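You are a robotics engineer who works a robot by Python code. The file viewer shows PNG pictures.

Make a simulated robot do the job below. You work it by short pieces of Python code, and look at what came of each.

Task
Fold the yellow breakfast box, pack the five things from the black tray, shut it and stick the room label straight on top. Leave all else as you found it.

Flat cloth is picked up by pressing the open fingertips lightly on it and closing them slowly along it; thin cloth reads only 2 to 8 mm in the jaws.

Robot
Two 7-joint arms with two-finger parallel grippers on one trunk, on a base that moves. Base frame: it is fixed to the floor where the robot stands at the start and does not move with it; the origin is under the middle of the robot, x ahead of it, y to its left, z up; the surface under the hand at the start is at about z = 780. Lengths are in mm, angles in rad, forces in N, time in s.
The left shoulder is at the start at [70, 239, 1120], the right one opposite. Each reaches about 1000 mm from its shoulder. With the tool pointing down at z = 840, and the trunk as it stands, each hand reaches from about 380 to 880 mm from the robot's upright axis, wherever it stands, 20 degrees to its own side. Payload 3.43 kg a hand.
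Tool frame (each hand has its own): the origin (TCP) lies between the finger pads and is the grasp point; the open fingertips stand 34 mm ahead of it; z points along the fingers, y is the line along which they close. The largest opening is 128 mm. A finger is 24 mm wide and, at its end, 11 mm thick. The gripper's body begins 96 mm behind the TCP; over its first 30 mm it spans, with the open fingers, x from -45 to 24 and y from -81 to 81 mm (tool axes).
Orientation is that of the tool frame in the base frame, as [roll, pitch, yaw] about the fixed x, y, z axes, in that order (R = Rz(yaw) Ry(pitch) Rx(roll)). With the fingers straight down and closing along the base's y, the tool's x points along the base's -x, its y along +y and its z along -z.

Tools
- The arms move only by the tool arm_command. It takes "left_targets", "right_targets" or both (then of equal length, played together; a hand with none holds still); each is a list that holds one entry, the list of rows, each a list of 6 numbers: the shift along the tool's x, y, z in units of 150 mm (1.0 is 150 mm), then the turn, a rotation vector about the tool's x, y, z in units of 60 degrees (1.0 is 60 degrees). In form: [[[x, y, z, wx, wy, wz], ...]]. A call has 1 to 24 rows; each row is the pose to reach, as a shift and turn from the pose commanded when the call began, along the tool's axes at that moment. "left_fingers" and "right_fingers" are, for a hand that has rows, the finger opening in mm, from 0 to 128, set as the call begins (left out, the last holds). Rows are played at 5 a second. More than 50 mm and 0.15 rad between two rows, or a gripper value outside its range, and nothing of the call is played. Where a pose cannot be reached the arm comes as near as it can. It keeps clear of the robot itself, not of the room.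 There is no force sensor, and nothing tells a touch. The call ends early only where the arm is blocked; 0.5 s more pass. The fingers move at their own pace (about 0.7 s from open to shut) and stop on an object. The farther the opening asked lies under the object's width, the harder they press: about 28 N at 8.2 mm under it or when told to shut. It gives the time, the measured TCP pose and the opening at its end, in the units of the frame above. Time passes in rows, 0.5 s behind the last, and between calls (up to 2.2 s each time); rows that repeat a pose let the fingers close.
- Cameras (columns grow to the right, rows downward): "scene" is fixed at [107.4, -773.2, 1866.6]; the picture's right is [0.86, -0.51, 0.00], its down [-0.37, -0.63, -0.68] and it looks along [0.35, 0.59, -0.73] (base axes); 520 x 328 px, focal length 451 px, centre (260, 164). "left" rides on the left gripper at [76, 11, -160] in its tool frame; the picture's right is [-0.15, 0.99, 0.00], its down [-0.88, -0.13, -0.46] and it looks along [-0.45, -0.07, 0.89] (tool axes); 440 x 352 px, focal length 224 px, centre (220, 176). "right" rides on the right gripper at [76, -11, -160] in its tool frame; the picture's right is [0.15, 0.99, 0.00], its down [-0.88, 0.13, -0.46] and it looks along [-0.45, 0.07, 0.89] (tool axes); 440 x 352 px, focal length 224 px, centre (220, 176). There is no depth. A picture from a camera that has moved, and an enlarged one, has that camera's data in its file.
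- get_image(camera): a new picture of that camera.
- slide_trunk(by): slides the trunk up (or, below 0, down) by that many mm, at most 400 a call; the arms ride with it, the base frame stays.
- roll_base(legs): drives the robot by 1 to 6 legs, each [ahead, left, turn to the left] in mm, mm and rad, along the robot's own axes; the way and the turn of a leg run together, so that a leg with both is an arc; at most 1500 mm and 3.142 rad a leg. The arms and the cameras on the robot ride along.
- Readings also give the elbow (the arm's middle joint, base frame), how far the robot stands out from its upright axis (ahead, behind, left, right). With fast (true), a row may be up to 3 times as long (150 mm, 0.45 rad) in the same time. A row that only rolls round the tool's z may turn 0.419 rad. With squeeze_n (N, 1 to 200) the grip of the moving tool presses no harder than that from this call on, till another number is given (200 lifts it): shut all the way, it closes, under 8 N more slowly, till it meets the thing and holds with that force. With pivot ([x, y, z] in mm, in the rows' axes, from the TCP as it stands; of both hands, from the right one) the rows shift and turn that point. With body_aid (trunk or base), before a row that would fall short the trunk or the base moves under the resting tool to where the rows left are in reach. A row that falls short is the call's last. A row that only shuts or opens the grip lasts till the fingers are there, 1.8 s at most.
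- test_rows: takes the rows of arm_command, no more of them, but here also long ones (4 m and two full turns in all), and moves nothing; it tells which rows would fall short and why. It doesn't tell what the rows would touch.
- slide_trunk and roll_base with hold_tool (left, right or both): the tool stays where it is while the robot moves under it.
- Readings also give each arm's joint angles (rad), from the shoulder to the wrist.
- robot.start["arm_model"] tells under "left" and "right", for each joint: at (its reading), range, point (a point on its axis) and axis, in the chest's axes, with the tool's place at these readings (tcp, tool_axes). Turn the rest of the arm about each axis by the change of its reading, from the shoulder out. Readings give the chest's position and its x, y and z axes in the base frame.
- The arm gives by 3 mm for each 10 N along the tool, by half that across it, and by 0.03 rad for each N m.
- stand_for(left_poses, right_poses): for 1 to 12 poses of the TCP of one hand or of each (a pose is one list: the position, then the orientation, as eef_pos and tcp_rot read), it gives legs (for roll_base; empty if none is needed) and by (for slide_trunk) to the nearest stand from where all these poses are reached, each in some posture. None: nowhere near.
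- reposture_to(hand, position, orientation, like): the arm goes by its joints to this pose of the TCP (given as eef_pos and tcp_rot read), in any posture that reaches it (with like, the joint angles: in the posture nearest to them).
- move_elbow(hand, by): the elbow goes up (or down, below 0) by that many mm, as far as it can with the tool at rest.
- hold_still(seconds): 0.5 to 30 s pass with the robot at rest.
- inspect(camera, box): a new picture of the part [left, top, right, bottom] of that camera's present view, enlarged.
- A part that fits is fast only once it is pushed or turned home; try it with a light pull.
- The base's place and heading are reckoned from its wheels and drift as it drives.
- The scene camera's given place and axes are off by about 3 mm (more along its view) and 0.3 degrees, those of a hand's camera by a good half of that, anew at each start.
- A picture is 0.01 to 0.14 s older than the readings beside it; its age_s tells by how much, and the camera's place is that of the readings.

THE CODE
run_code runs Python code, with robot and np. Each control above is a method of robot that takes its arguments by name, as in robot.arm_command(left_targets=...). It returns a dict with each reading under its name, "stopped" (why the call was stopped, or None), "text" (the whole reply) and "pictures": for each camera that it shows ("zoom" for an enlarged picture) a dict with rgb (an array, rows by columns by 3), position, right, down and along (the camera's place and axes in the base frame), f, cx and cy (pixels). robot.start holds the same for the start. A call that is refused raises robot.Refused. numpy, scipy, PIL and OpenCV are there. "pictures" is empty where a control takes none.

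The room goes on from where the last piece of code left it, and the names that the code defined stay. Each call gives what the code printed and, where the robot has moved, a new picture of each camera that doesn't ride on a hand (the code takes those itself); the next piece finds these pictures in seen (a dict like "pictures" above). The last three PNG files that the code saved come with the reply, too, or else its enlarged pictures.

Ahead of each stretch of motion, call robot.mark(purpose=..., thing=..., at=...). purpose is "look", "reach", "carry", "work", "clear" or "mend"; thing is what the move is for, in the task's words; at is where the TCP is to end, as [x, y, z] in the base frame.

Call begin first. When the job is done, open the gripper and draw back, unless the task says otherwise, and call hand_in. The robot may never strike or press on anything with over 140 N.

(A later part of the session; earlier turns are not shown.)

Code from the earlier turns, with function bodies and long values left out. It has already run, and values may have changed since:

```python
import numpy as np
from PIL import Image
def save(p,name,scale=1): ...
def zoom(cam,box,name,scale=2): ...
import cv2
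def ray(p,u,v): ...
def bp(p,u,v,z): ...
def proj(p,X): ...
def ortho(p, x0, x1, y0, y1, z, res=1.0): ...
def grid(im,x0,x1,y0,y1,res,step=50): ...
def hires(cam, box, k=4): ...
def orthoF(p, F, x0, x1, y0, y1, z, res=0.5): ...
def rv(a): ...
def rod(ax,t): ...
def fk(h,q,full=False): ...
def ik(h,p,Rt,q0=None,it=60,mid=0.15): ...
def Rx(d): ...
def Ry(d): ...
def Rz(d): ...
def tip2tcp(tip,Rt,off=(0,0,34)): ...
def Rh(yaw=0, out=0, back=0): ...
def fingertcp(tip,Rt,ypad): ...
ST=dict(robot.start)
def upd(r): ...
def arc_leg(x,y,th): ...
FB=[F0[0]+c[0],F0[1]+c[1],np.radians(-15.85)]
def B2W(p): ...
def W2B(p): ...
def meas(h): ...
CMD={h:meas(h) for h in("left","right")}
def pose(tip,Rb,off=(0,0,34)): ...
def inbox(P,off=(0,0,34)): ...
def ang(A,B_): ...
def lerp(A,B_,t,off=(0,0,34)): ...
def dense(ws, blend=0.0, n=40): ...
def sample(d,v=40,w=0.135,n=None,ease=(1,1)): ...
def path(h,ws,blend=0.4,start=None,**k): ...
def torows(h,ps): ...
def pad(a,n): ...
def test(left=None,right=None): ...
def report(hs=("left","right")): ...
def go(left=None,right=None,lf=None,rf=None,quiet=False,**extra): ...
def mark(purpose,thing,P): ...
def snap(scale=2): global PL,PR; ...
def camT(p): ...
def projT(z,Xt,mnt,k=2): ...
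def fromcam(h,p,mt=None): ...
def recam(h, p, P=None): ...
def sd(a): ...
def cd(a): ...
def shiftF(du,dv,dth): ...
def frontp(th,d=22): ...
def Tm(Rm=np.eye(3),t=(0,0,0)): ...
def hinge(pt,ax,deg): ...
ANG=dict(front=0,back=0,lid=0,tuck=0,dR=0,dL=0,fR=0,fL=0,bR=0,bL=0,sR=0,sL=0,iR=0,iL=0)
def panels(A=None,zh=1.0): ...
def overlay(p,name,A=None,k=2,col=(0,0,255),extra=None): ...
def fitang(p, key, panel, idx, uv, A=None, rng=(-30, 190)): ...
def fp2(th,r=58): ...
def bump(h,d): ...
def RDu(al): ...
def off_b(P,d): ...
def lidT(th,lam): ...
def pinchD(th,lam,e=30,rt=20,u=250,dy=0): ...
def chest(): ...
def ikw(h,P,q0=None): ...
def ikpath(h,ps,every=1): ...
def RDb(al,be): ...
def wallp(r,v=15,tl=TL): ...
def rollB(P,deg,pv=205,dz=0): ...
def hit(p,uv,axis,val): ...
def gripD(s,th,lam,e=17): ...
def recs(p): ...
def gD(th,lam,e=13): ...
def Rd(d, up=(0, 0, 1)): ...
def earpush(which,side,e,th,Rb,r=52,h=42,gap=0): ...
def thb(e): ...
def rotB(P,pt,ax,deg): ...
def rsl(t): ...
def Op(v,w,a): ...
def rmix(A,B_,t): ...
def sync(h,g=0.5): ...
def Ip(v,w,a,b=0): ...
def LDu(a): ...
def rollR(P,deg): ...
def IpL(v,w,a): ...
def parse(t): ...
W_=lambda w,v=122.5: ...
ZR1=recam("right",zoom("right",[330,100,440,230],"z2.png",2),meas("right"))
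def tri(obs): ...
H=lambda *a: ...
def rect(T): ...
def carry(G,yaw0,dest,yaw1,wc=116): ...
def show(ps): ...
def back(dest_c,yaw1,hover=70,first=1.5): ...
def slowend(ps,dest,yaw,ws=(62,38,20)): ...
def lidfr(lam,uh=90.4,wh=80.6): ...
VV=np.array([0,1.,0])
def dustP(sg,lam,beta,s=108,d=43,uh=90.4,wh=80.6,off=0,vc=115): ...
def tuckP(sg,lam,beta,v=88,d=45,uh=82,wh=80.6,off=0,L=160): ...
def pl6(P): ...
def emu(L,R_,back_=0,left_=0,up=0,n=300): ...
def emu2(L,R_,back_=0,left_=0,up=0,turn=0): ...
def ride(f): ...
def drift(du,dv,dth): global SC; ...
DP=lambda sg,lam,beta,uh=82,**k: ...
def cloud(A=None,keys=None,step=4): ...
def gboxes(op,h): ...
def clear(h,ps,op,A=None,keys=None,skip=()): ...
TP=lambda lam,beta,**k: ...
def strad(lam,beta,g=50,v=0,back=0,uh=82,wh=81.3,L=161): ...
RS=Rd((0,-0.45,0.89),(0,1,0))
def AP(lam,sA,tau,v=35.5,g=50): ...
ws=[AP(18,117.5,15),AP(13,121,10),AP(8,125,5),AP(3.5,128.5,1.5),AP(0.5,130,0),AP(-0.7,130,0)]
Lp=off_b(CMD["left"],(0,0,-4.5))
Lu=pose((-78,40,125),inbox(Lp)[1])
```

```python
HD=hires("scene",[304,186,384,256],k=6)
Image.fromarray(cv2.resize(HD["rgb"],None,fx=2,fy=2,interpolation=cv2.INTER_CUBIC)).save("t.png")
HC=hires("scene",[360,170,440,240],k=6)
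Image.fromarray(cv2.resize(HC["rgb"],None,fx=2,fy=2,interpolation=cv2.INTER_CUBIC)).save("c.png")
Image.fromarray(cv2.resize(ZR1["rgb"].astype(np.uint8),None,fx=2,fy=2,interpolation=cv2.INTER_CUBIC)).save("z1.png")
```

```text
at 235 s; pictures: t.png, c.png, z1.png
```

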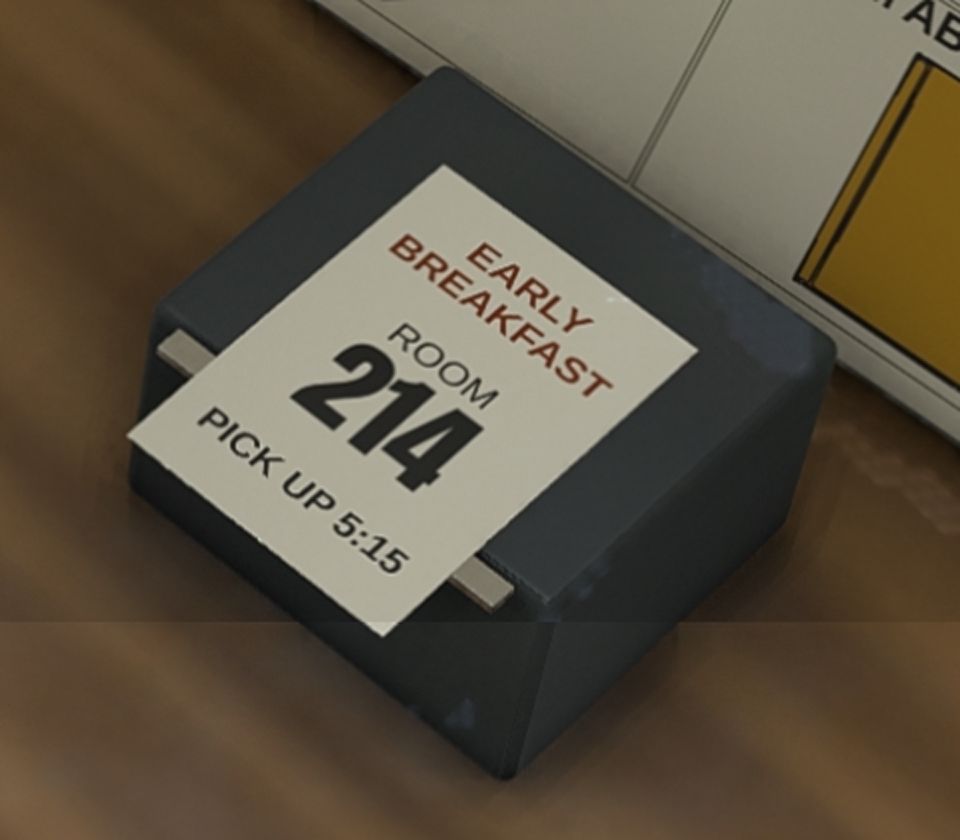

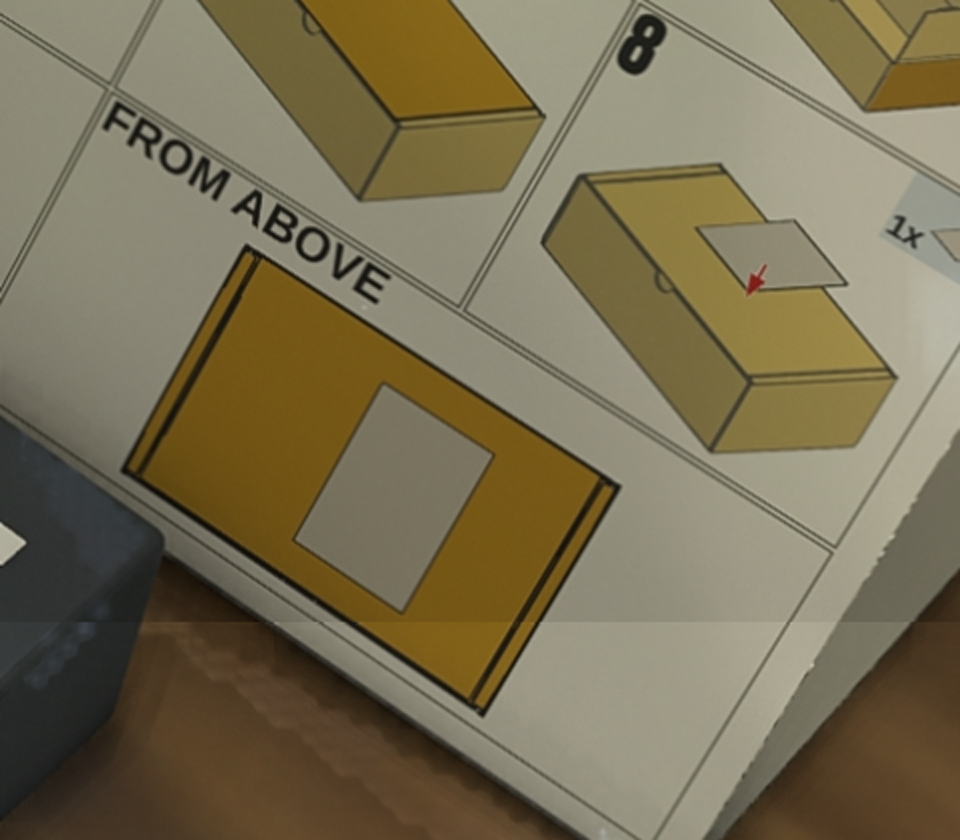

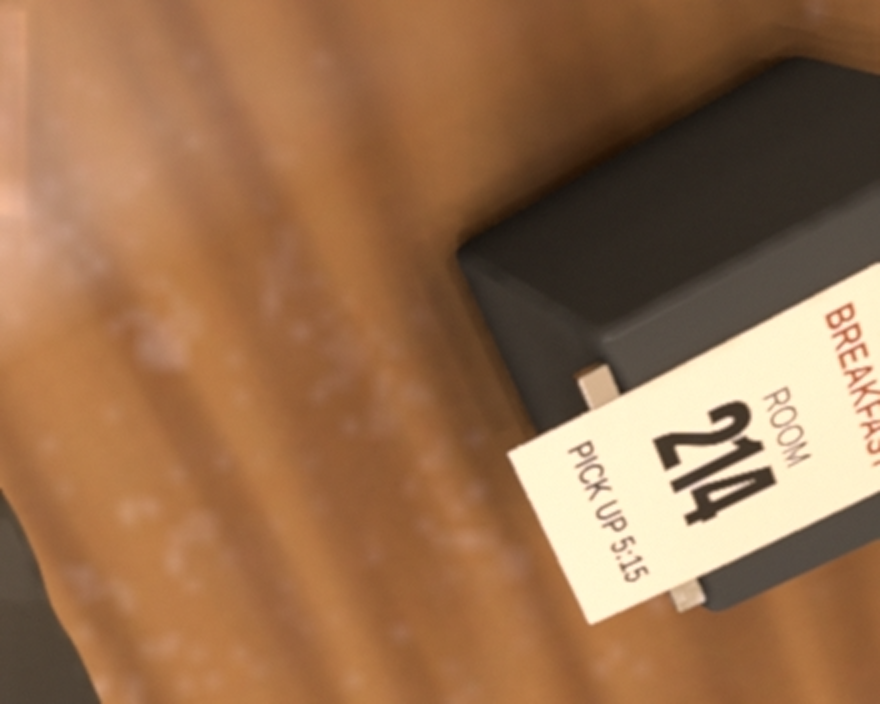

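```python
HK=hires("scene",[300,80,478,246],k=6)
src=np.float32([[247,245],[621,487],[483,716],[121,469]])/2
dst=np.float32([[-128,-84],[128,-84],[128,84],[-128,84]])
Hm=cv2.getPerspectiveTransform(src,dst)
lab=cv2.perspectiveTransform((np.float32([[384,381],[495,455],[402,613],[293,540]])/2)[None],Hm)[0]; print(lab.round(1),lab.mean(0).round(1))
# whole card, rectified with the same homography
sh=np.array([[1,0,(300-360)*6],[0,1,(80-170)*6],[0,0,1.]])
S_=np.array([[1.25,0,900],[0,1.25,830],[0,0,1.]])
im=cv2.warpPerspective(HK["rgb"],S_@Hm@sh,(1400,1020),flags=cv2.INTER_CUBIC); Image.fromarray(im).save("card.png")
```

```text
[[-18.  -58.8]
 [ 58.4 -58. ]
 [ 58.6  58.5]
 [-17.4  58.9]] [20.4  0.2]
at 235 s; pictures: card.png
```

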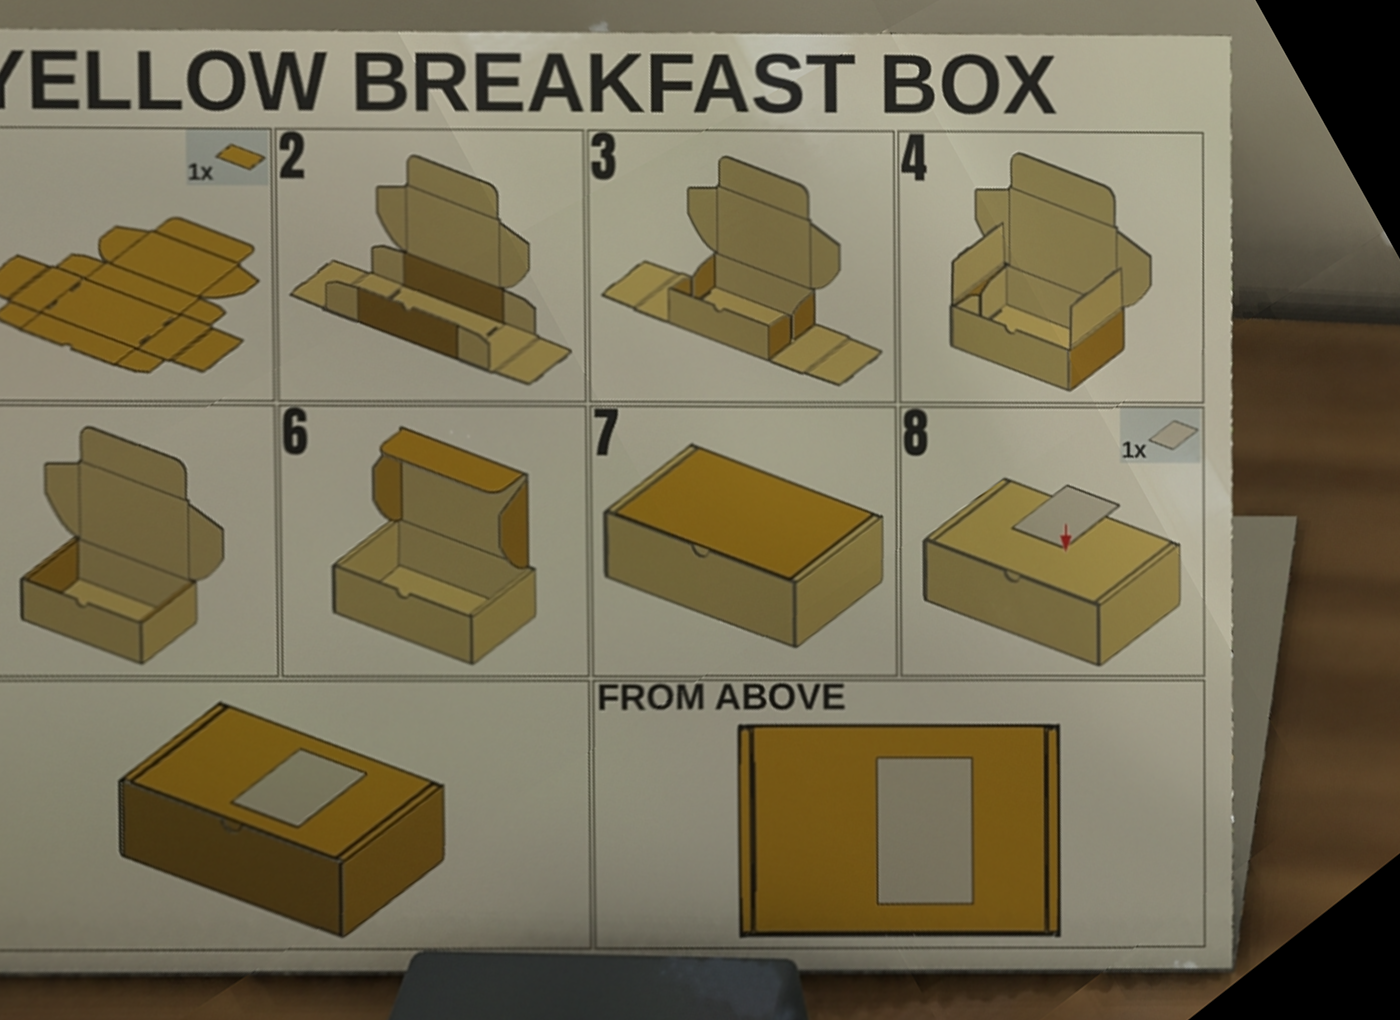

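```python
def mv(p,o0,du,dv,dth):
    Rr=Rz(dth); o1=o0+rod((0,0,1),-0.19932)@np.array([du,dv,0]); q=dict(p); q["position"]=o1+Rr@(np.array(p["position"])-o0)
    for k in("right","down","along"): q[k]=Rr@np.array(p[k])
    return q
Z1=mv(ZR1,np.array([430.77,236.95,0]),-0.1,3.0,0.35); q=recs(HD)
for nm,a,b in(("near L",(127,437),(507,454)),("near R",(385,637),(591,625)),("bar L front",(157,349),(577,375)),("bar R front",(497,605),(680,609)),("foot L",(130,490),(458,253))):
    X,e=tri([(q,H(*a)),(Z1,H(*b))]); print(nm,X.round(1),e)
for h in(66,70,74):
    T=[hit(q,H(*uv),2,h) for uv in((127,437),(443,164),(699,350),(385,637))]; print(h,rect(T),[round(np.linalg.norm(T[i]-T[(i+1)%4]),1) for i in range(4)])
print("disp foot",hit(q,H(508,779),2,0).round(1),"top",[hit(q,H(548,605),2,h).round(1) for h in(66,70,74)])
```

```text
near L [ 245.7 -397.1   74.2] [2.1, 2.1]
near R [ 277.7 -465.9   74.4] [2.4, 2.4]
bar L front [ 263.2 -375.4   72.7] [2.1, 2.1]
bar R front [ 305.3 -465.9   73.3] [2.1, 2.1]
foot L [ 268.2 -365.7    1.5] [2.7, 2.7]
66 {'c': array([ 315. , -403.6]), 'L': np.float64(115.2), 'W': np.float64(76.6), 'a': np.float64(24.6)} [np.float64(115.5), np.float64(76.9), np.float64(114.9), np.float64(76.4)]
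70 {'c': array([ 313.3, -406. ]), 'L': np.float64(114.7), 'W': np.float64(76.3), 'a': np.float64(24.6)} [np.float64(115.1), np.float64(76.6), np.float64(114.4), np.float64(76.1)]
74 {'c': array([ 311.5, -408.5]), 'L': np.float64(114.3), 'W': np.float64(76.0), 'a': np.float64(24.6)} [np.float64(114.6), np.float64(76.3), np.float64(114.0), np.float64(75.8)]
disp foot [ 315.6 -470.2    0. ] top [array([ 317.1, -466.7,   66. ]), array([ 315.3, -469. ,   70. ]), array([ 313.5, -471.2,   74. ])]
at 235 s; pictures: none, as the robot has not moved
```

```python
def RLb(a,p):
    a=np.radians(a); p=np.radians(p); z=np.array([np.cos(a)*np.cos(p),np.sin(a)*np.cos(p),-np.sin(p)]); x=np.array([-np.sin(a),np.cos(a),0]); return np.array([x,np.cross(z,x),z]).T
aL=24.6; dL_=np.array([np.cos(np.radians(aL)),np.sin(np.radians(aL)),0]); NE=np.array([261.7,-431.5,73.])
LG=pose(NE+18*dL_,RLb(aL,10)); LA=pose(NE-35*dL_+[0,0,6],RLb(aL,10))
LPl=pose((-39,-20,100),RLb(0,10))
Rs3=[pose((125,10,115),RS),pose((150,-170,135),rmix(RS,RLb(aL,10),.35)),pose((185,-360,115),rmix(RS,RLb(aL,10),.75)),LA,LG,pose(NE-30*dL_+[0,0,35],RLb(aL,10)),pose((120,-330,140),RLb(18,10)),pose((20,-170,145),RLb(8,10)),pose((-39,-20,130),RLb(0,10)),LPl,off_b(LPl,(-45,0,5)),off_b(LPl,(-90,-60,30))]
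Ls3=[pose((-50,60,160),Rh(70)),pose((20,60,170),Rh(30))]+[pose((45,-20,160),Rh(0))]*7+[pose((45,-20,84),Rh(0)),pose((-40,-20,84),Rh(0))]
for st in((0,0,0),(0,0,-100),(0,0,-170),(0,-100,-50),(-40,-120,0),(0,-150,0),(0,-150,-100)): print(st,emu2(Ls3,Rs3,*st))
```

```text
(0, 0, 0) r[5,8,9,10,11,12] joint 7 at its end 37.0/0.0
(0, 0, -100) r[11,12] joint 6, 7 at its end 30.0/0.0
(0, 0, -170) r[12] joint 4, 6 at its end 71.0/0.0
(0, -100, -50) r[8,9,10,11,12] the arm would meet the 92.0/0.087
(-40, -120, 0) r[8,9,10,11,12] the arm would meet the 93.0/0.087
(0, -150, 0) r[8,9,10,11,12] the arm would meet the 114.0/0.105
(0, -150, -100) r[8,9,10,11,12] the arm would meet the 138.0/0.122
at 235 s; pictures: scene
```

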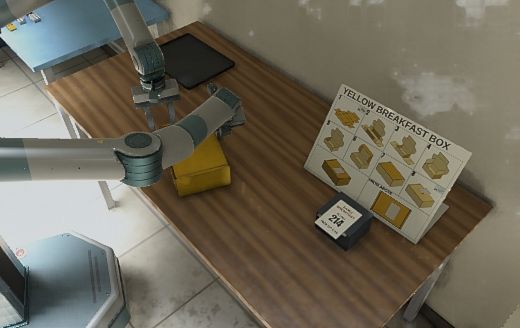

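```python
LA=pose(NE-45*dL_+[0,0,8],RLb(aL,10))
ws=[pose((128,5,105),RS),pose((160,-170,130),rmix(RS,RLb(aL,10),.35)),pose((190,-370,112),rmix(RS,RLb(aL,10),.8)),LA]
pr=path("right",ws,v=44,w=0.14,blend=0.4)
LW=pose((48,-20,165),Rh(0))
pl=path("left",[pose((-50,50,160),Rh(70)),LW],n=len(pr),blend=0.4)
show(pr); test(left=pl,right=pr); print([c[0] for c in clear("right",pr[:7],20)])
# lowest point of the right hand above the table
def lowest(P,op=20,h="right"):
    t,Rb=inbox(P,(0,0,0)); import itertools
    return min((t+Rb@np.array(c))[2] for lo,hi in gboxes(op,h).values() for c in itertools.product(*zip(lo,hi))).round()
print([lowest(p) for p in pr],lowest(LG))
```

```text
[[105, 21, 74], [125, -3, 100], [137, -43, 111], [145, -85, 118], [152, -128, 123], [159, -170, 126], [166, -212, 125], [173, -254, 122], [179, -296, 119], [186, -338, 114], [195, -378, 107], [208, -416, 94], [217, -439, 85], [221, -450, 81]]
n 14 every row is in reach
[0.2, 24.0, 39.0, 49.0, 57.8, 73.0, 102.8]
[np.float64(68.0), np.float64(94.0), np.float64(103.0), np.float64(108.0), np.float64(111.0), np.float64(111.0), np.float64(109.0), np.float64(105.0), np.float64(99.0), np.float64(94.0), np.float64(77.0), np.float64(50.0), np.float64(32.0), np.float64(24.0)] 16.0
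at 235 s; pictures: scene
```

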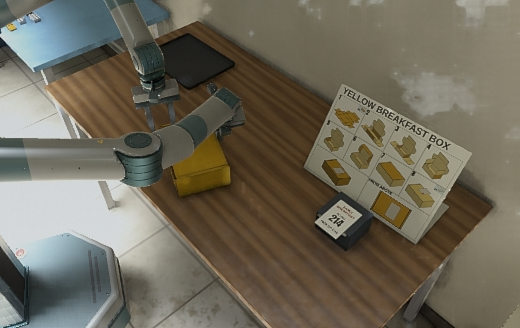

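```python
mark("reach","room label",LA)
go(left=pl,right=pr)
r=upd(robot.slide_trunk(by=-160,hold_tool="both")); print(r["stopped"],ST["chest position"])
report(); snap()
```

```text
EXTRA: ["left joints allow a turn about the tool's z of: [0.873, -5.411]", "right joints allow a turn about the tool's z of: [6.283, 0.0]"]
left tip [ 47.3 -21.9 166.5] meas-cmd [-0.8 -1.7  1.5] rot [-0.008 -0.003  0.005] open 49.8 q [ 1.74  0.01 -1.88  1.09 -1.27  1.37 -2.13]
right tip [ 218.3 -451.9   81.6] meas-cmd [-2.7 -1.4  0.5] rot [ 0.003 -0.001 -0.01 ] open 0.0 q [ 0.63  0.64 -0.21  0.89 -1.16  0.67 -2.99]
None [-184.8, 362.8, 1051.2]
left tip [ 47.6 -21.9 167. ] meas-cmd [-0.4 -1.6  2. ] rot [-0.008 -0.001  0.005] open 49.8 q [ 1.94 -0.02 -1.8   0.96 -1.14  1.59 -2.21]
right tip [ 218.3 -451.3   82.2] meas-cmd [-2.6 -0.7  1.1] rot [ 0.003 -0.001 -0.01 ] open 0.0 q [ 0.75  0.85 -0.39  1.2  -1.36  0.59 -2.44]
at 242 s; pictures: scene, l.png, r.png
```

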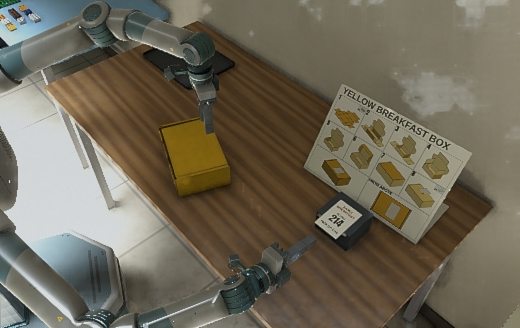

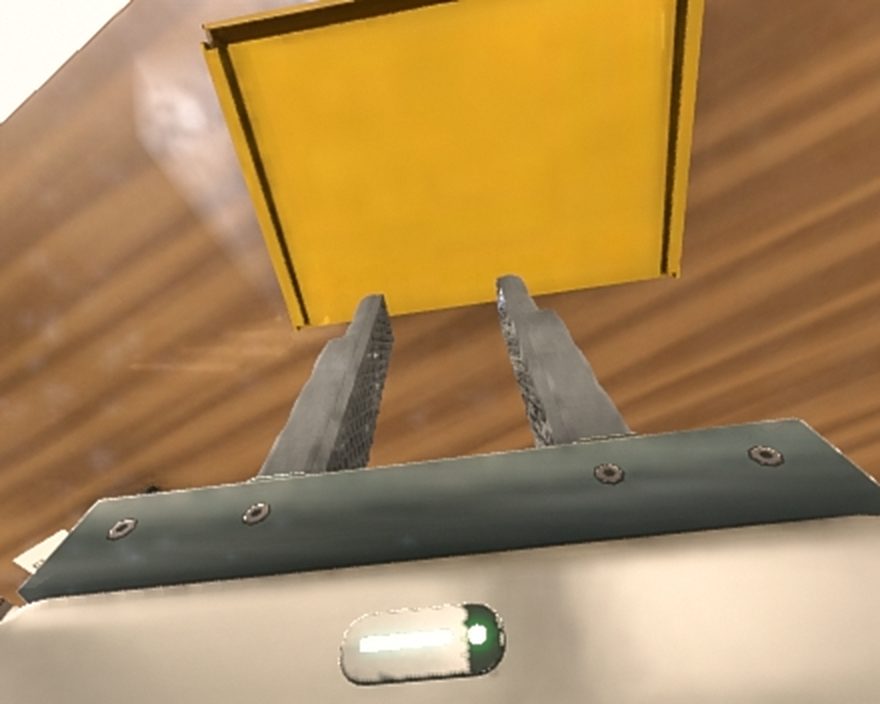

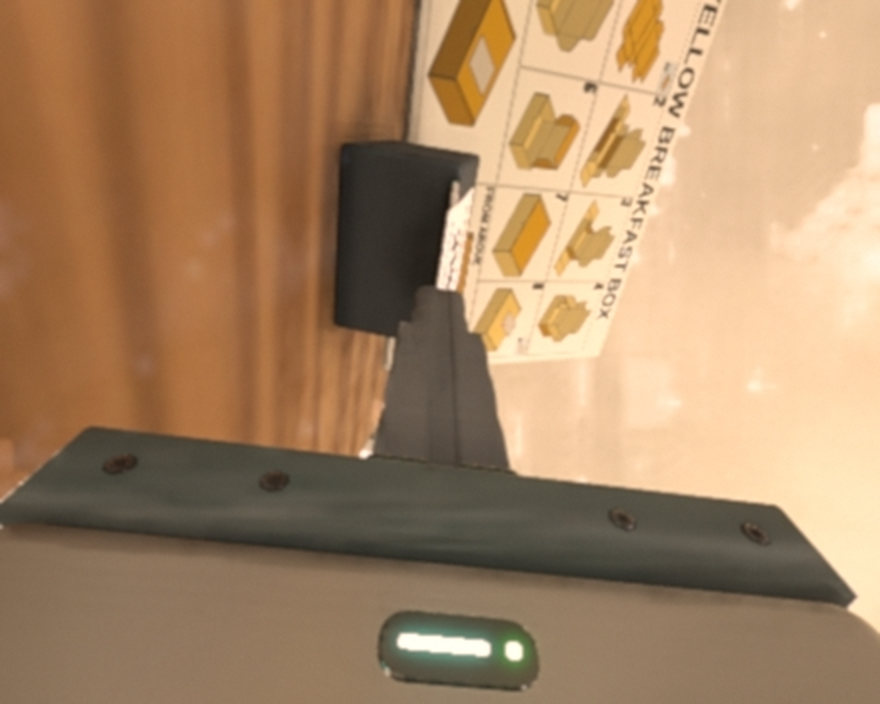

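```python
ZA=recam("right",zoom("right",[180,65,270,170],"z1.png",2),meas("right"))
HD=hires("scene",[280,186,384,276],k=6)
Image.fromarray(cv2.resize(HD["rgb"],None,fx=2,fy=2,interpolation=cv2.INTER_CUBIC)).save("t.png")
HB=recam("left",hires("left",[90,0,370,176],k=4),meas("left")); Image.fromarray(HB["rgb"]).save("l.png")
```

```text
at 242 s; pictures: z1.png, t.png, l.png
```

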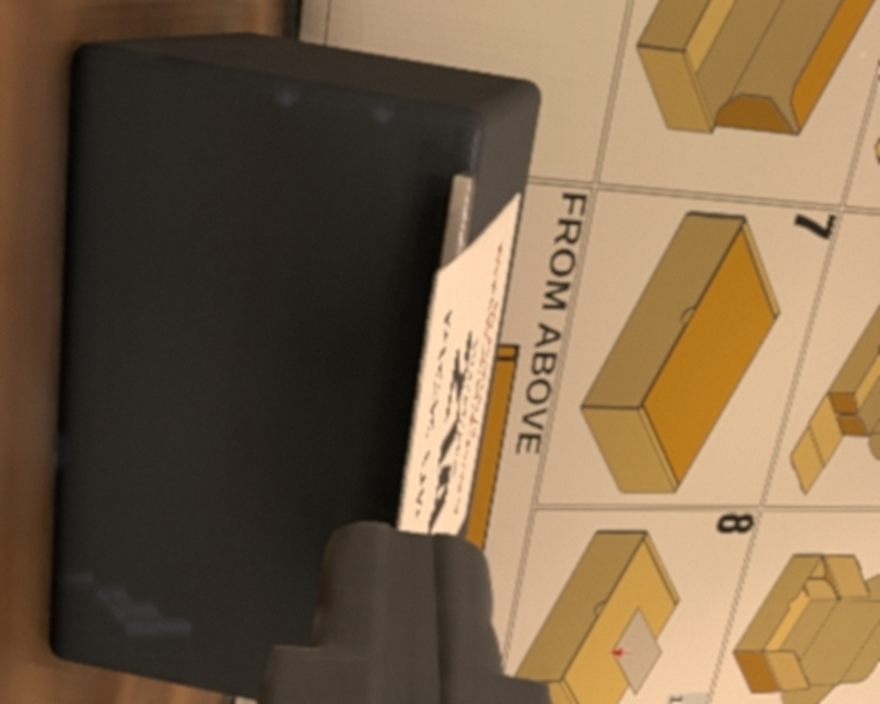

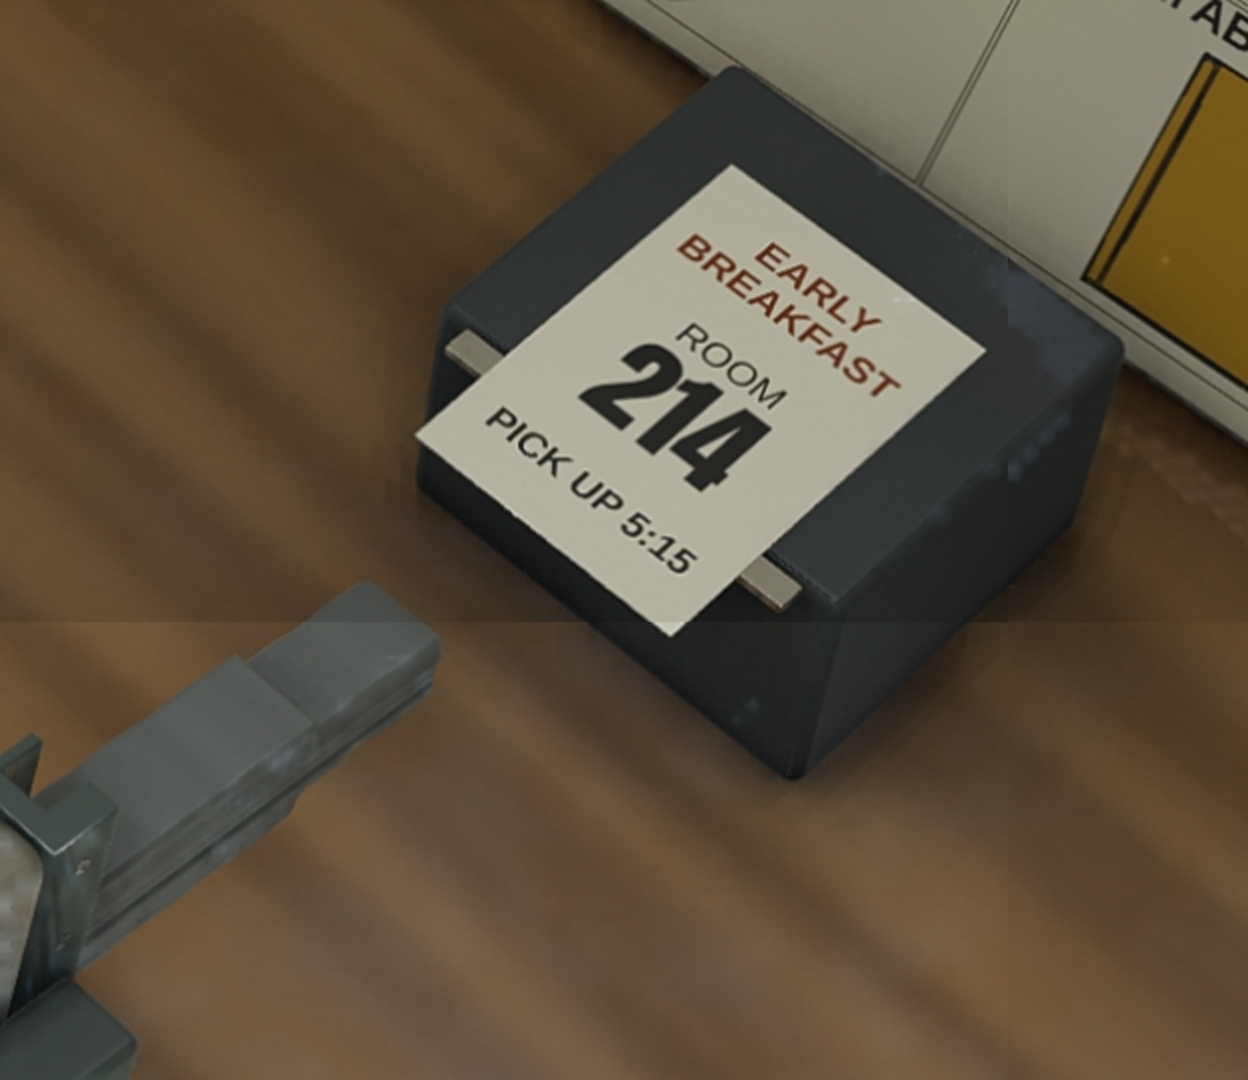

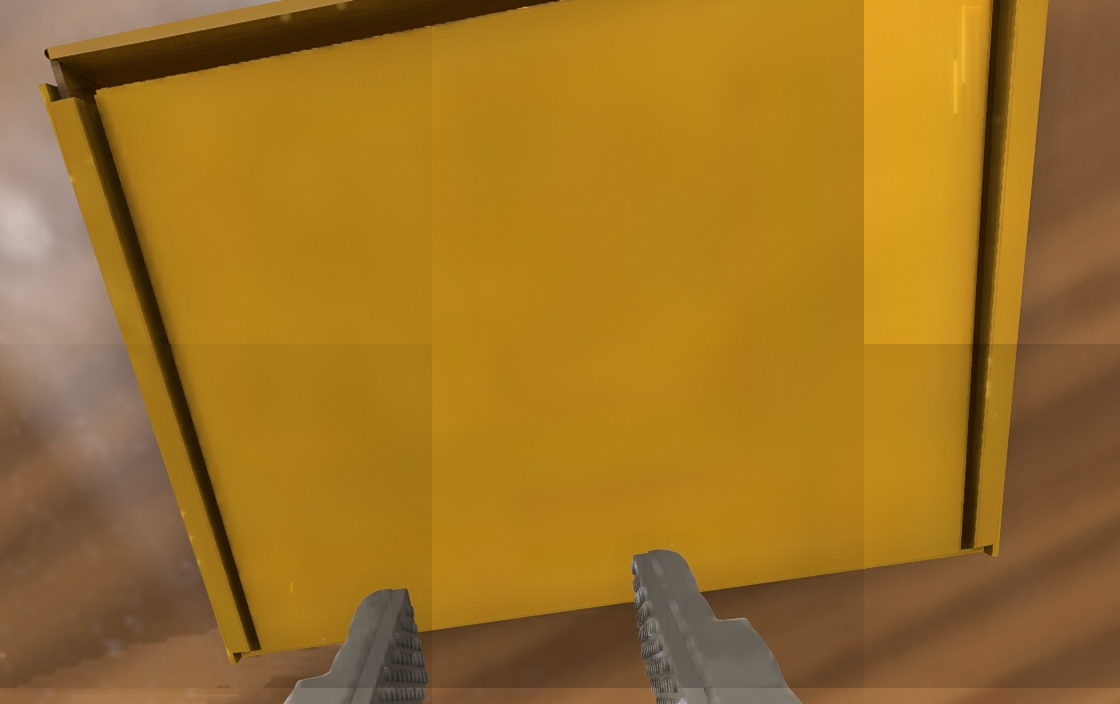

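```python
q=recs(HD); nL_=np.array([-dL_[1],dL_[0],0])
def rel(X): x=np.array(X)-NE; return np.array([x@dL_,x@nL_,X[2]]).round(1)
for nm,a,b in(("near L",(415,437),(437,273)),("far L",(731,164),(520,193)),("bar L",(445,349),(468,175))):
    X,e=tri([(q,H(*a)),(ZA,H(*b))]); print(nm,rel(X),e)
for nm,uv in(("near L",(437,273)),("near mid",(397,530))):
    o,d=ray(ZA,*H(*uv)); o=W2B(o); d=rod((0,0,1),-FB[2])@d; t=((NE-o)@dL_)/(d@dL_); print(nm,"hand only",rel(o+t*d))
print("tip",rel(inbox(meas("right"))[0]))
t,Rb=inbox(meas("right")); 
for c in((12,11,0),(-12,11,0),(-12,0,0),(-12,-11,0)): print(c,(proj(q,B2W(t+Rb@np.array(c)))*2).round())
for nm,uv,h in(("lid FR",(96,90),80),("lid BR",(261,649),83.5),("lid BL",(962,549),83.5),("lid L",(992,0),81),("lid F",(560,0),80),("wall RF",(39,85),84.5),("wall RB",(231,662),84.5),("wall LB",(998,556),84.5),("wall L",(1047,0),84.5)): print(nm,hit(HB,uv,2,h).round(1))
```

```text
near L [-3.  37.5 74.8] [0.1, 0.1]
far L [110.5  37.1  76. ] [0.4, 0.4]
bar L [21.1 49.4 74.4] [0.2, 0.2]
near L hand only [-0.  36.9 74.4]
near mid hand only [-0.  -5.5 74.1]
tip [-47.7   0.1  82.2]
(12, 11, 0) [382. 566.]
(-12, 11, 0) [464. 633.]
(-12, 0, 0) [453. 666.]
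(-12, -11, 0) [443. 698.]
lid FR [ -80.1 -117.5   80. ]
lid BR [  78.9 -117.    83.5]
lid BL [ 76.3 113.3  83.5]
lid L [-65.6 110.5  81. ]
lid F [-81.3   4.4  80. ]
wall RF [ -82.4 -129.9   84.5]
wall RB [  81.8 -128.1   84.5]
wall LB [ 79.8 124.3  84.5]
wall L [-63.2 122.3  84.5]
at 242 s; pictures: none, as the robot has not moved
```

```python
LG=pose(NE+19.5*dL_-0.6*nL_+[0,0,0.8],RLb(aL,10))
ws=[pose(NE-34*dL_+[0,0,5],RLb(aL,10)),pose(NE-12*dL_-0.5*nL_+[0,0,2.5],RLb(aL,10)),pose(NE+10*dL_-0.6*nL_+[0,0,1.2],RLb(aL,10)),LG]
mark("reach","room label",LG)
go(right=ws,rf=22); print("tip",rel(inbox(meas("right"))[0]))
zoom("right",[180,95,270,180],"z1.png",2); zoom("scene",[295,195,365,255],"z2.png",2)
```

```text
EXTRA: ["right joints allow a turn about the tool's z of: [6.283, -0.349]"]
left tip [ 47.6 -21.9 166.7] meas-cmd [-0.5 -1.6  1.7] rot [-0.008 -0.003  0.005] open 49.8 q [ 1.94 -0.02 -1.8   0.96 -1.14  1.59 -2.21]
right tip [ 275.9 -428.8   76.2] meas-cmd [-4.  -4.5  2.3] rot [ 0.005 -0.    -0.01 ] open 22.1 q [ 0.9   0.71 -0.42  0.97 -1.37  0.63 -2.56]
tip [14.  -3.4 76.2]
at 244 s; pictures: scene, z1.png, z2.png
```

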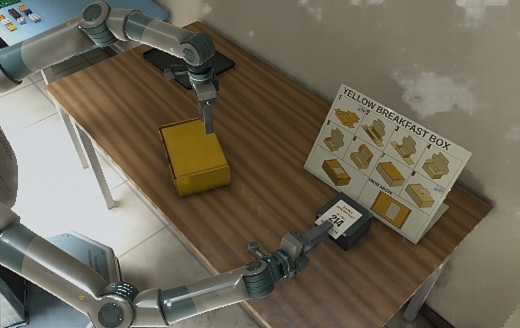

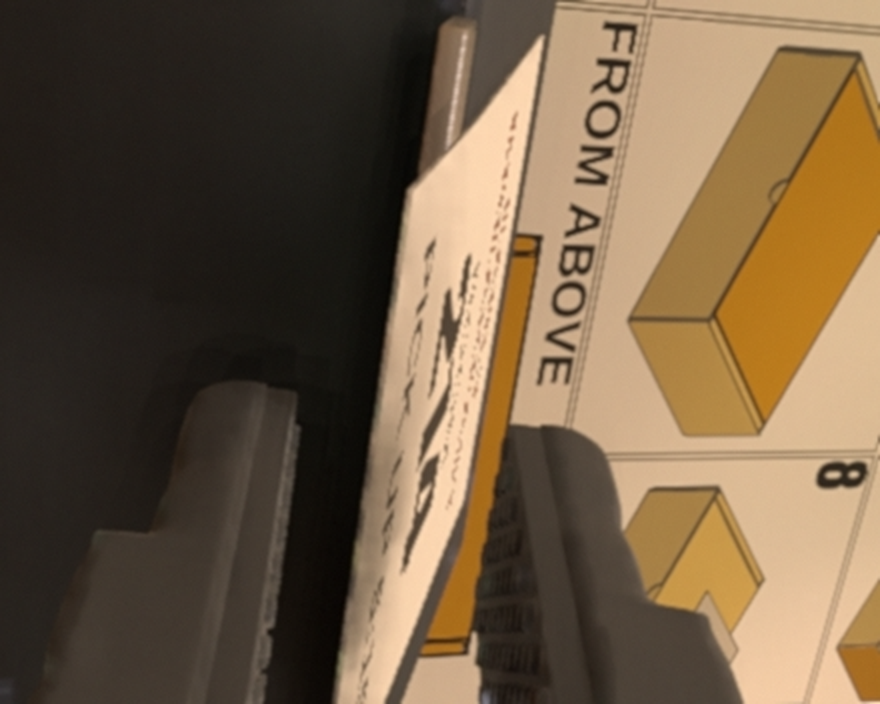

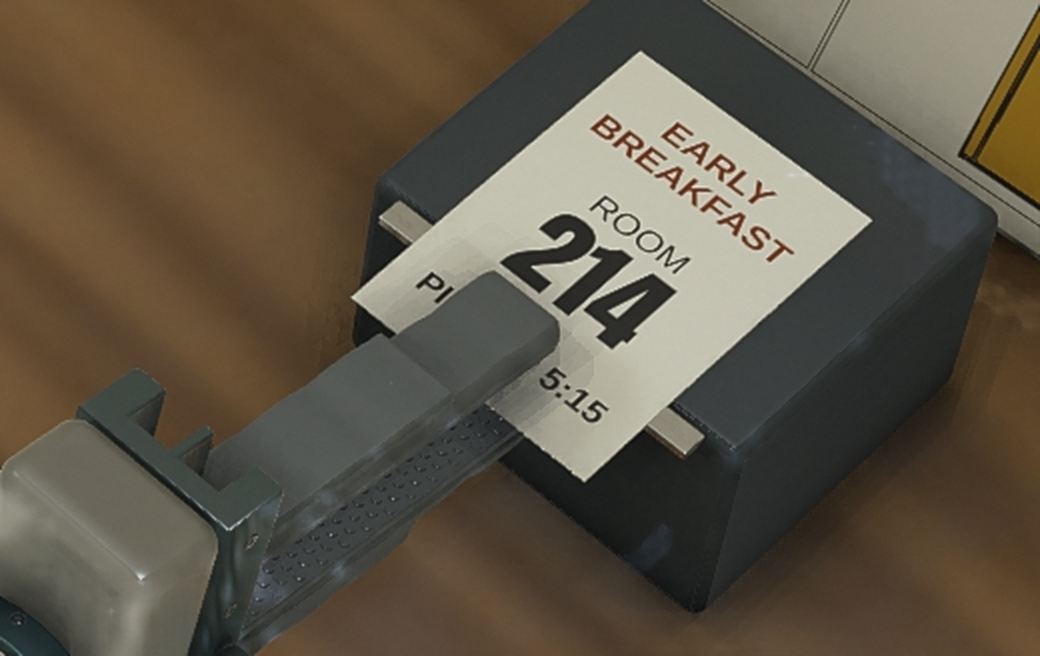

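```python
bump("right",(-2.7,-1.4,0.5)); bump("left",(-0.8,-1.7,1.5))
go(right=[CMD["right"]],rf=0)
zoom("right",[180,95,270,180],"z1.png",2); zoom("scene",[295,195,365,255],"z2.png",2)
```

```text
EXTRA: ["right joints allow a turn about the tool's z of: [6.283, -0.349]"]
left tip [ 47.3 -21.4 166.9] meas-cmd [-0.   0.5  0.4] rot [-0.008 -0.003  0.005] open 49.8 q [ 1.94 -0.02 -1.8   0.96 -1.14  1.59 -2.21]
right tip [ 276.5 -428.    79.1] meas-cmd [-0.7 -2.5  4.5] rot [ 0.006 -0.009 -0.007] open 0.2 q [ 0.9   0.7  -0.41  0.96 -1.36  0.63 -2.58]
at 245 s; pictures: scene, z1.png, z2.png
```

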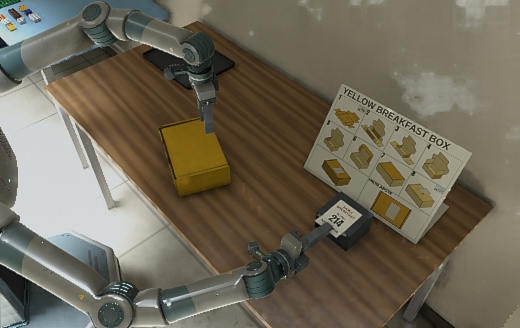

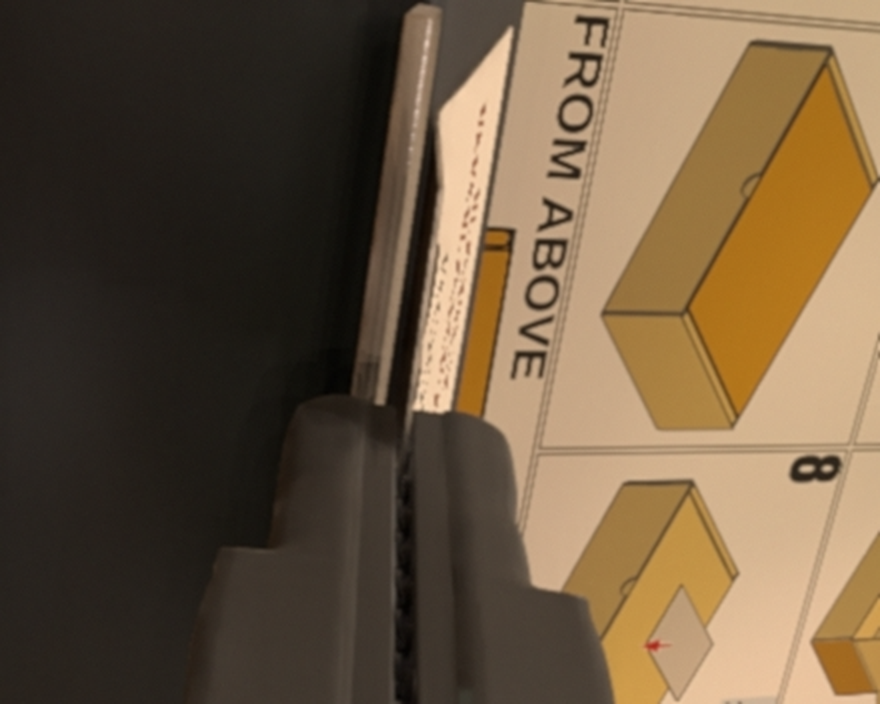

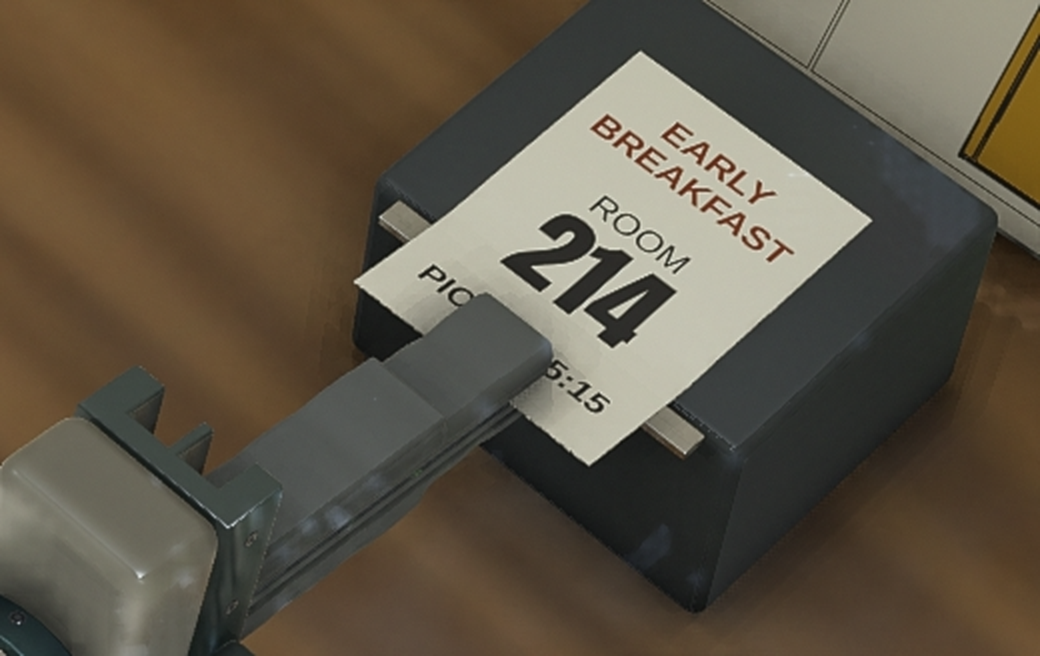

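```python
ZB=recam("right",robot.inspect(camera="right",box=[180,95,270,180])["pictures"]["zoom"],meas("right"))
for nm,uv in(("kink",(438,118)),("near",(440,188)),("far",(513,27))):
    o,d=ray(ZB,*H(*uv)); o=W2B(o); d=rod((0,0,1),-FB[2])@d; t=(37.2-(o-NE)@nL_)/(d@nL_); print(nm,rel(o+t*d))
G0=CMD["right"]
ws=[off_b(G0,0.3*dL_+[0,0,7]),off_b(G0,1.2*dL_+[0,0,13]),off_b(G0,2.5*dL_+[0,0,18])]
mark("work","room label: peel it off the dispenser",off_b(G0,[0,0,50]))
go(right=ws)
zoom("right",[170,70,280,180],"z1.png",2); zoom("scene",[295,185,375,255],"z2.png",2)
```

```text
kink [27.8 37.2 76.5]
near [-4.2 37.2 81.4]
far [102.1  37.2  76.6]
EXTRA: ["right joints allow a turn about the tool's z of: [6.283, -0.349]"]
left tip [ 47.5 -21.9 166.6] meas-cmd [0.3 0.1 0.1] rot [-0.008 -0.001  0.005] open 49.8 q [ 1.94 -0.02 -1.8   0.96 -1.14  1.59 -2.21]
right tip [ 280.2 -426.7   91.7] meas-cmd [ 0.9 -2.1 -0.6] rot [ 0.001  0.    -0.007] open 0.2 q [ 0.93  0.72 -0.44  0.97 -1.39  0.64 -2.52]
at 246 s; pictures: scene, z1.png, z2.png
```

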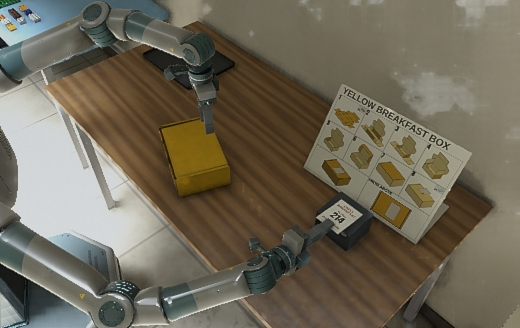

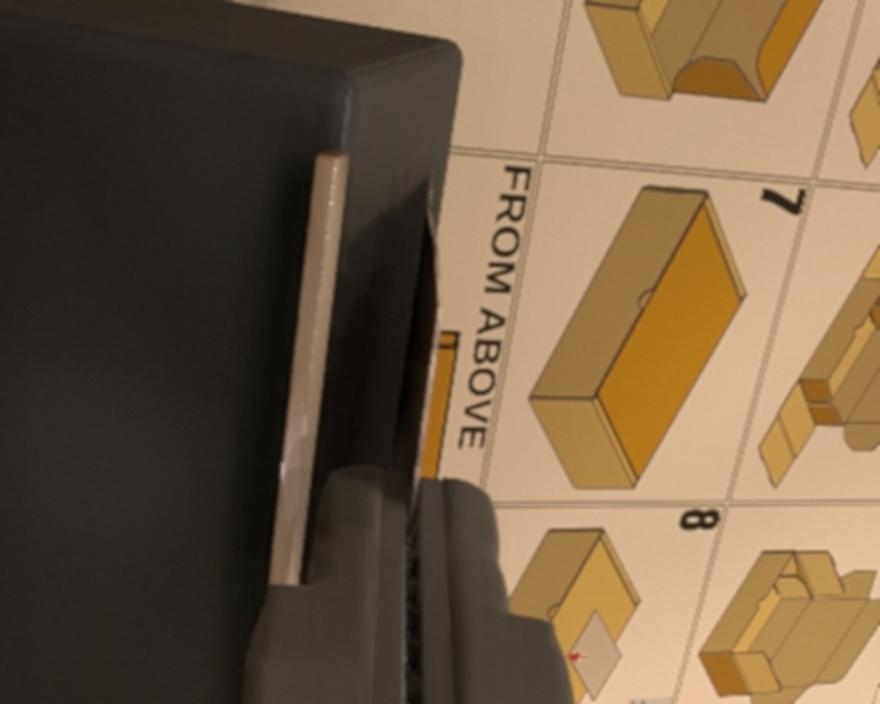

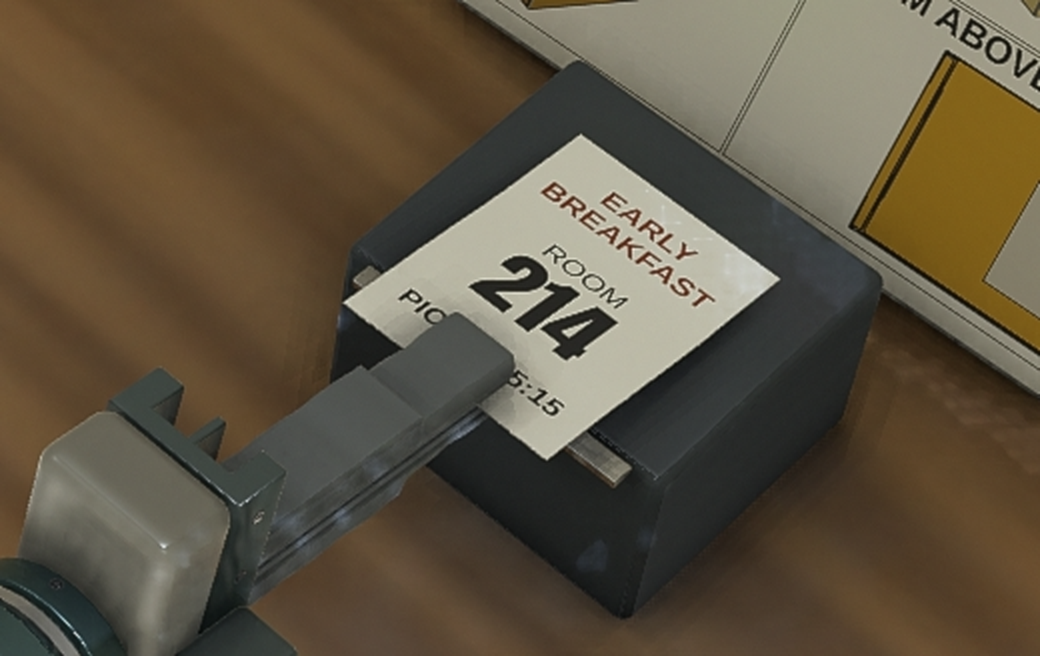

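```python
ws=[off_b(G0,4*dL_+[0,0,26]),off_b(G0,6.5*dL_+[0,0,36]),off_b(G0,8*dL_+[0,0,47]),off_b(G0,6*dL_+[0,0,58]),off_b(G0,2*dL_+[0,0,65])]
go(right=ws)
ZC=recam("right",zoom("right",[160,70,280,180],"z1.png",2),meas("right")); ZS=recs(zoom("scene",[295,175,375,255],"z2.png",2))
```

```text
EXTRA: ["right joints allow a turn about the tool's z of: [6.283, -0.524]"]
left tip [ 47.5 -21.9 166.7] meas-cmd [0.2 0.1 0.2] rot [-0.008 -0.003  0.005] open 49.8 q [ 1.94 -0.02 -1.8   0.96 -1.14  1.59 -2.21]
right tip [ 278.4 -427.8  139.9] meas-cmd [-0.5 -3.   0.6] rot [-0.     0.001 -0.007] open 0.2 q [ 0.99  0.76 -0.49  1.03 -1.44  0.65 -2.39]
at 248 s; pictures: scene, z1.png, z2.png
```

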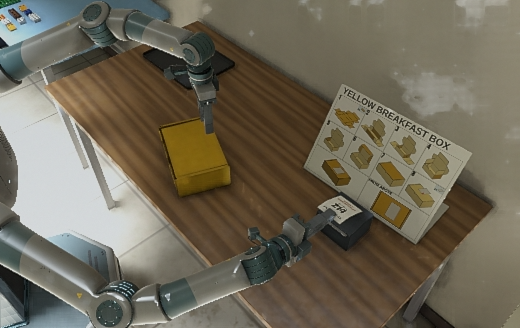

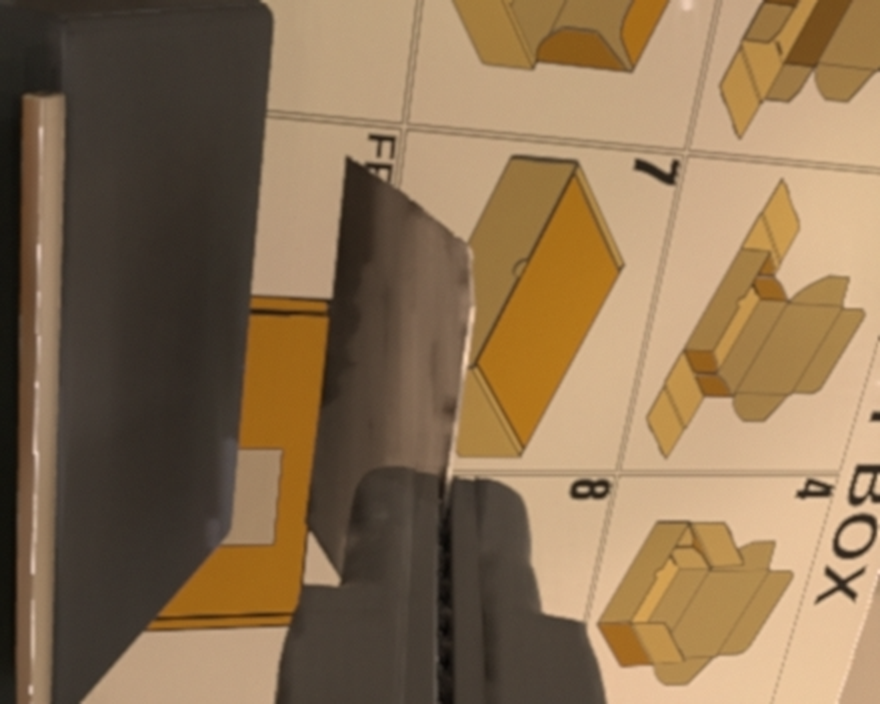

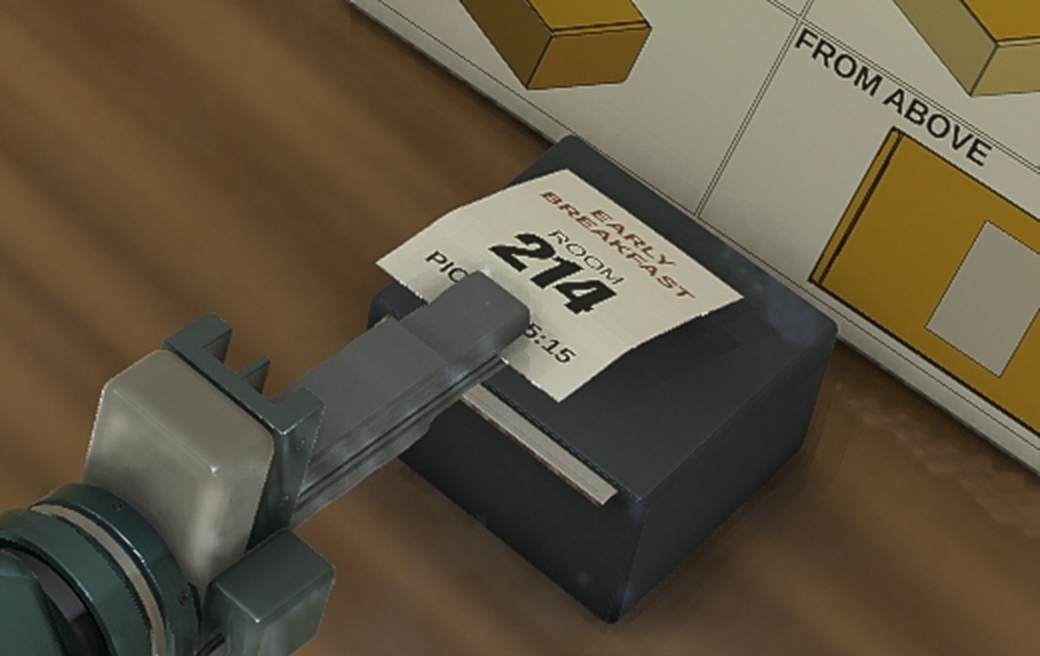

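```python
tm,Rm=inbox(meas("right")); am=np.arctan2(Rm[1,2],Rm[0,2]); fw=np.array([np.cos(am),np.sin(am),0]); lw=np.array([-fw[1],fw[0],0])
def relh(X): x=np.array(X)-tm; return np.array([x@fw,x@lw,x[2]]).round(1)
print(np.degrees(am),Rm.round(3))
for nm,a,b in(("kink L",(446,213),(470,240)),("far L",(568,169),(347,156)),("far R",(745,296),(308,525))):
    X,e=tri([(ZS,H(*a)),(ZC,H(*b))]); print(nm,relh(X),e)
for nm,uv,dz in(("near L",(376,263),2.5),("near R",(559,402),2.5),("kink R",(634,348),-3.5)): print(nm,relh(hit(ZS,H(*uv),2,tm[2]+dz)))
```

```text
24.172149548904258 [[-0.409  0.159  0.898]
 [ 0.912  0.071  0.403]
 [ 0.     0.985 -0.174]]
kink L [17.8 41.  -3.7] [0.2, 0.2]
far L [ 85.9  39.8 -37.8] [0.3, 0.3]
far R [ 86.4 -35.2 -37.6] [0.1, 0.1]
near L [-18.3  40.5   2.5]
near R [-18.  -35.1   2.5]
kink R [ 19.4 -35.9  -3.5]
at 248 s; pictures: none, as the robot has not moved
```

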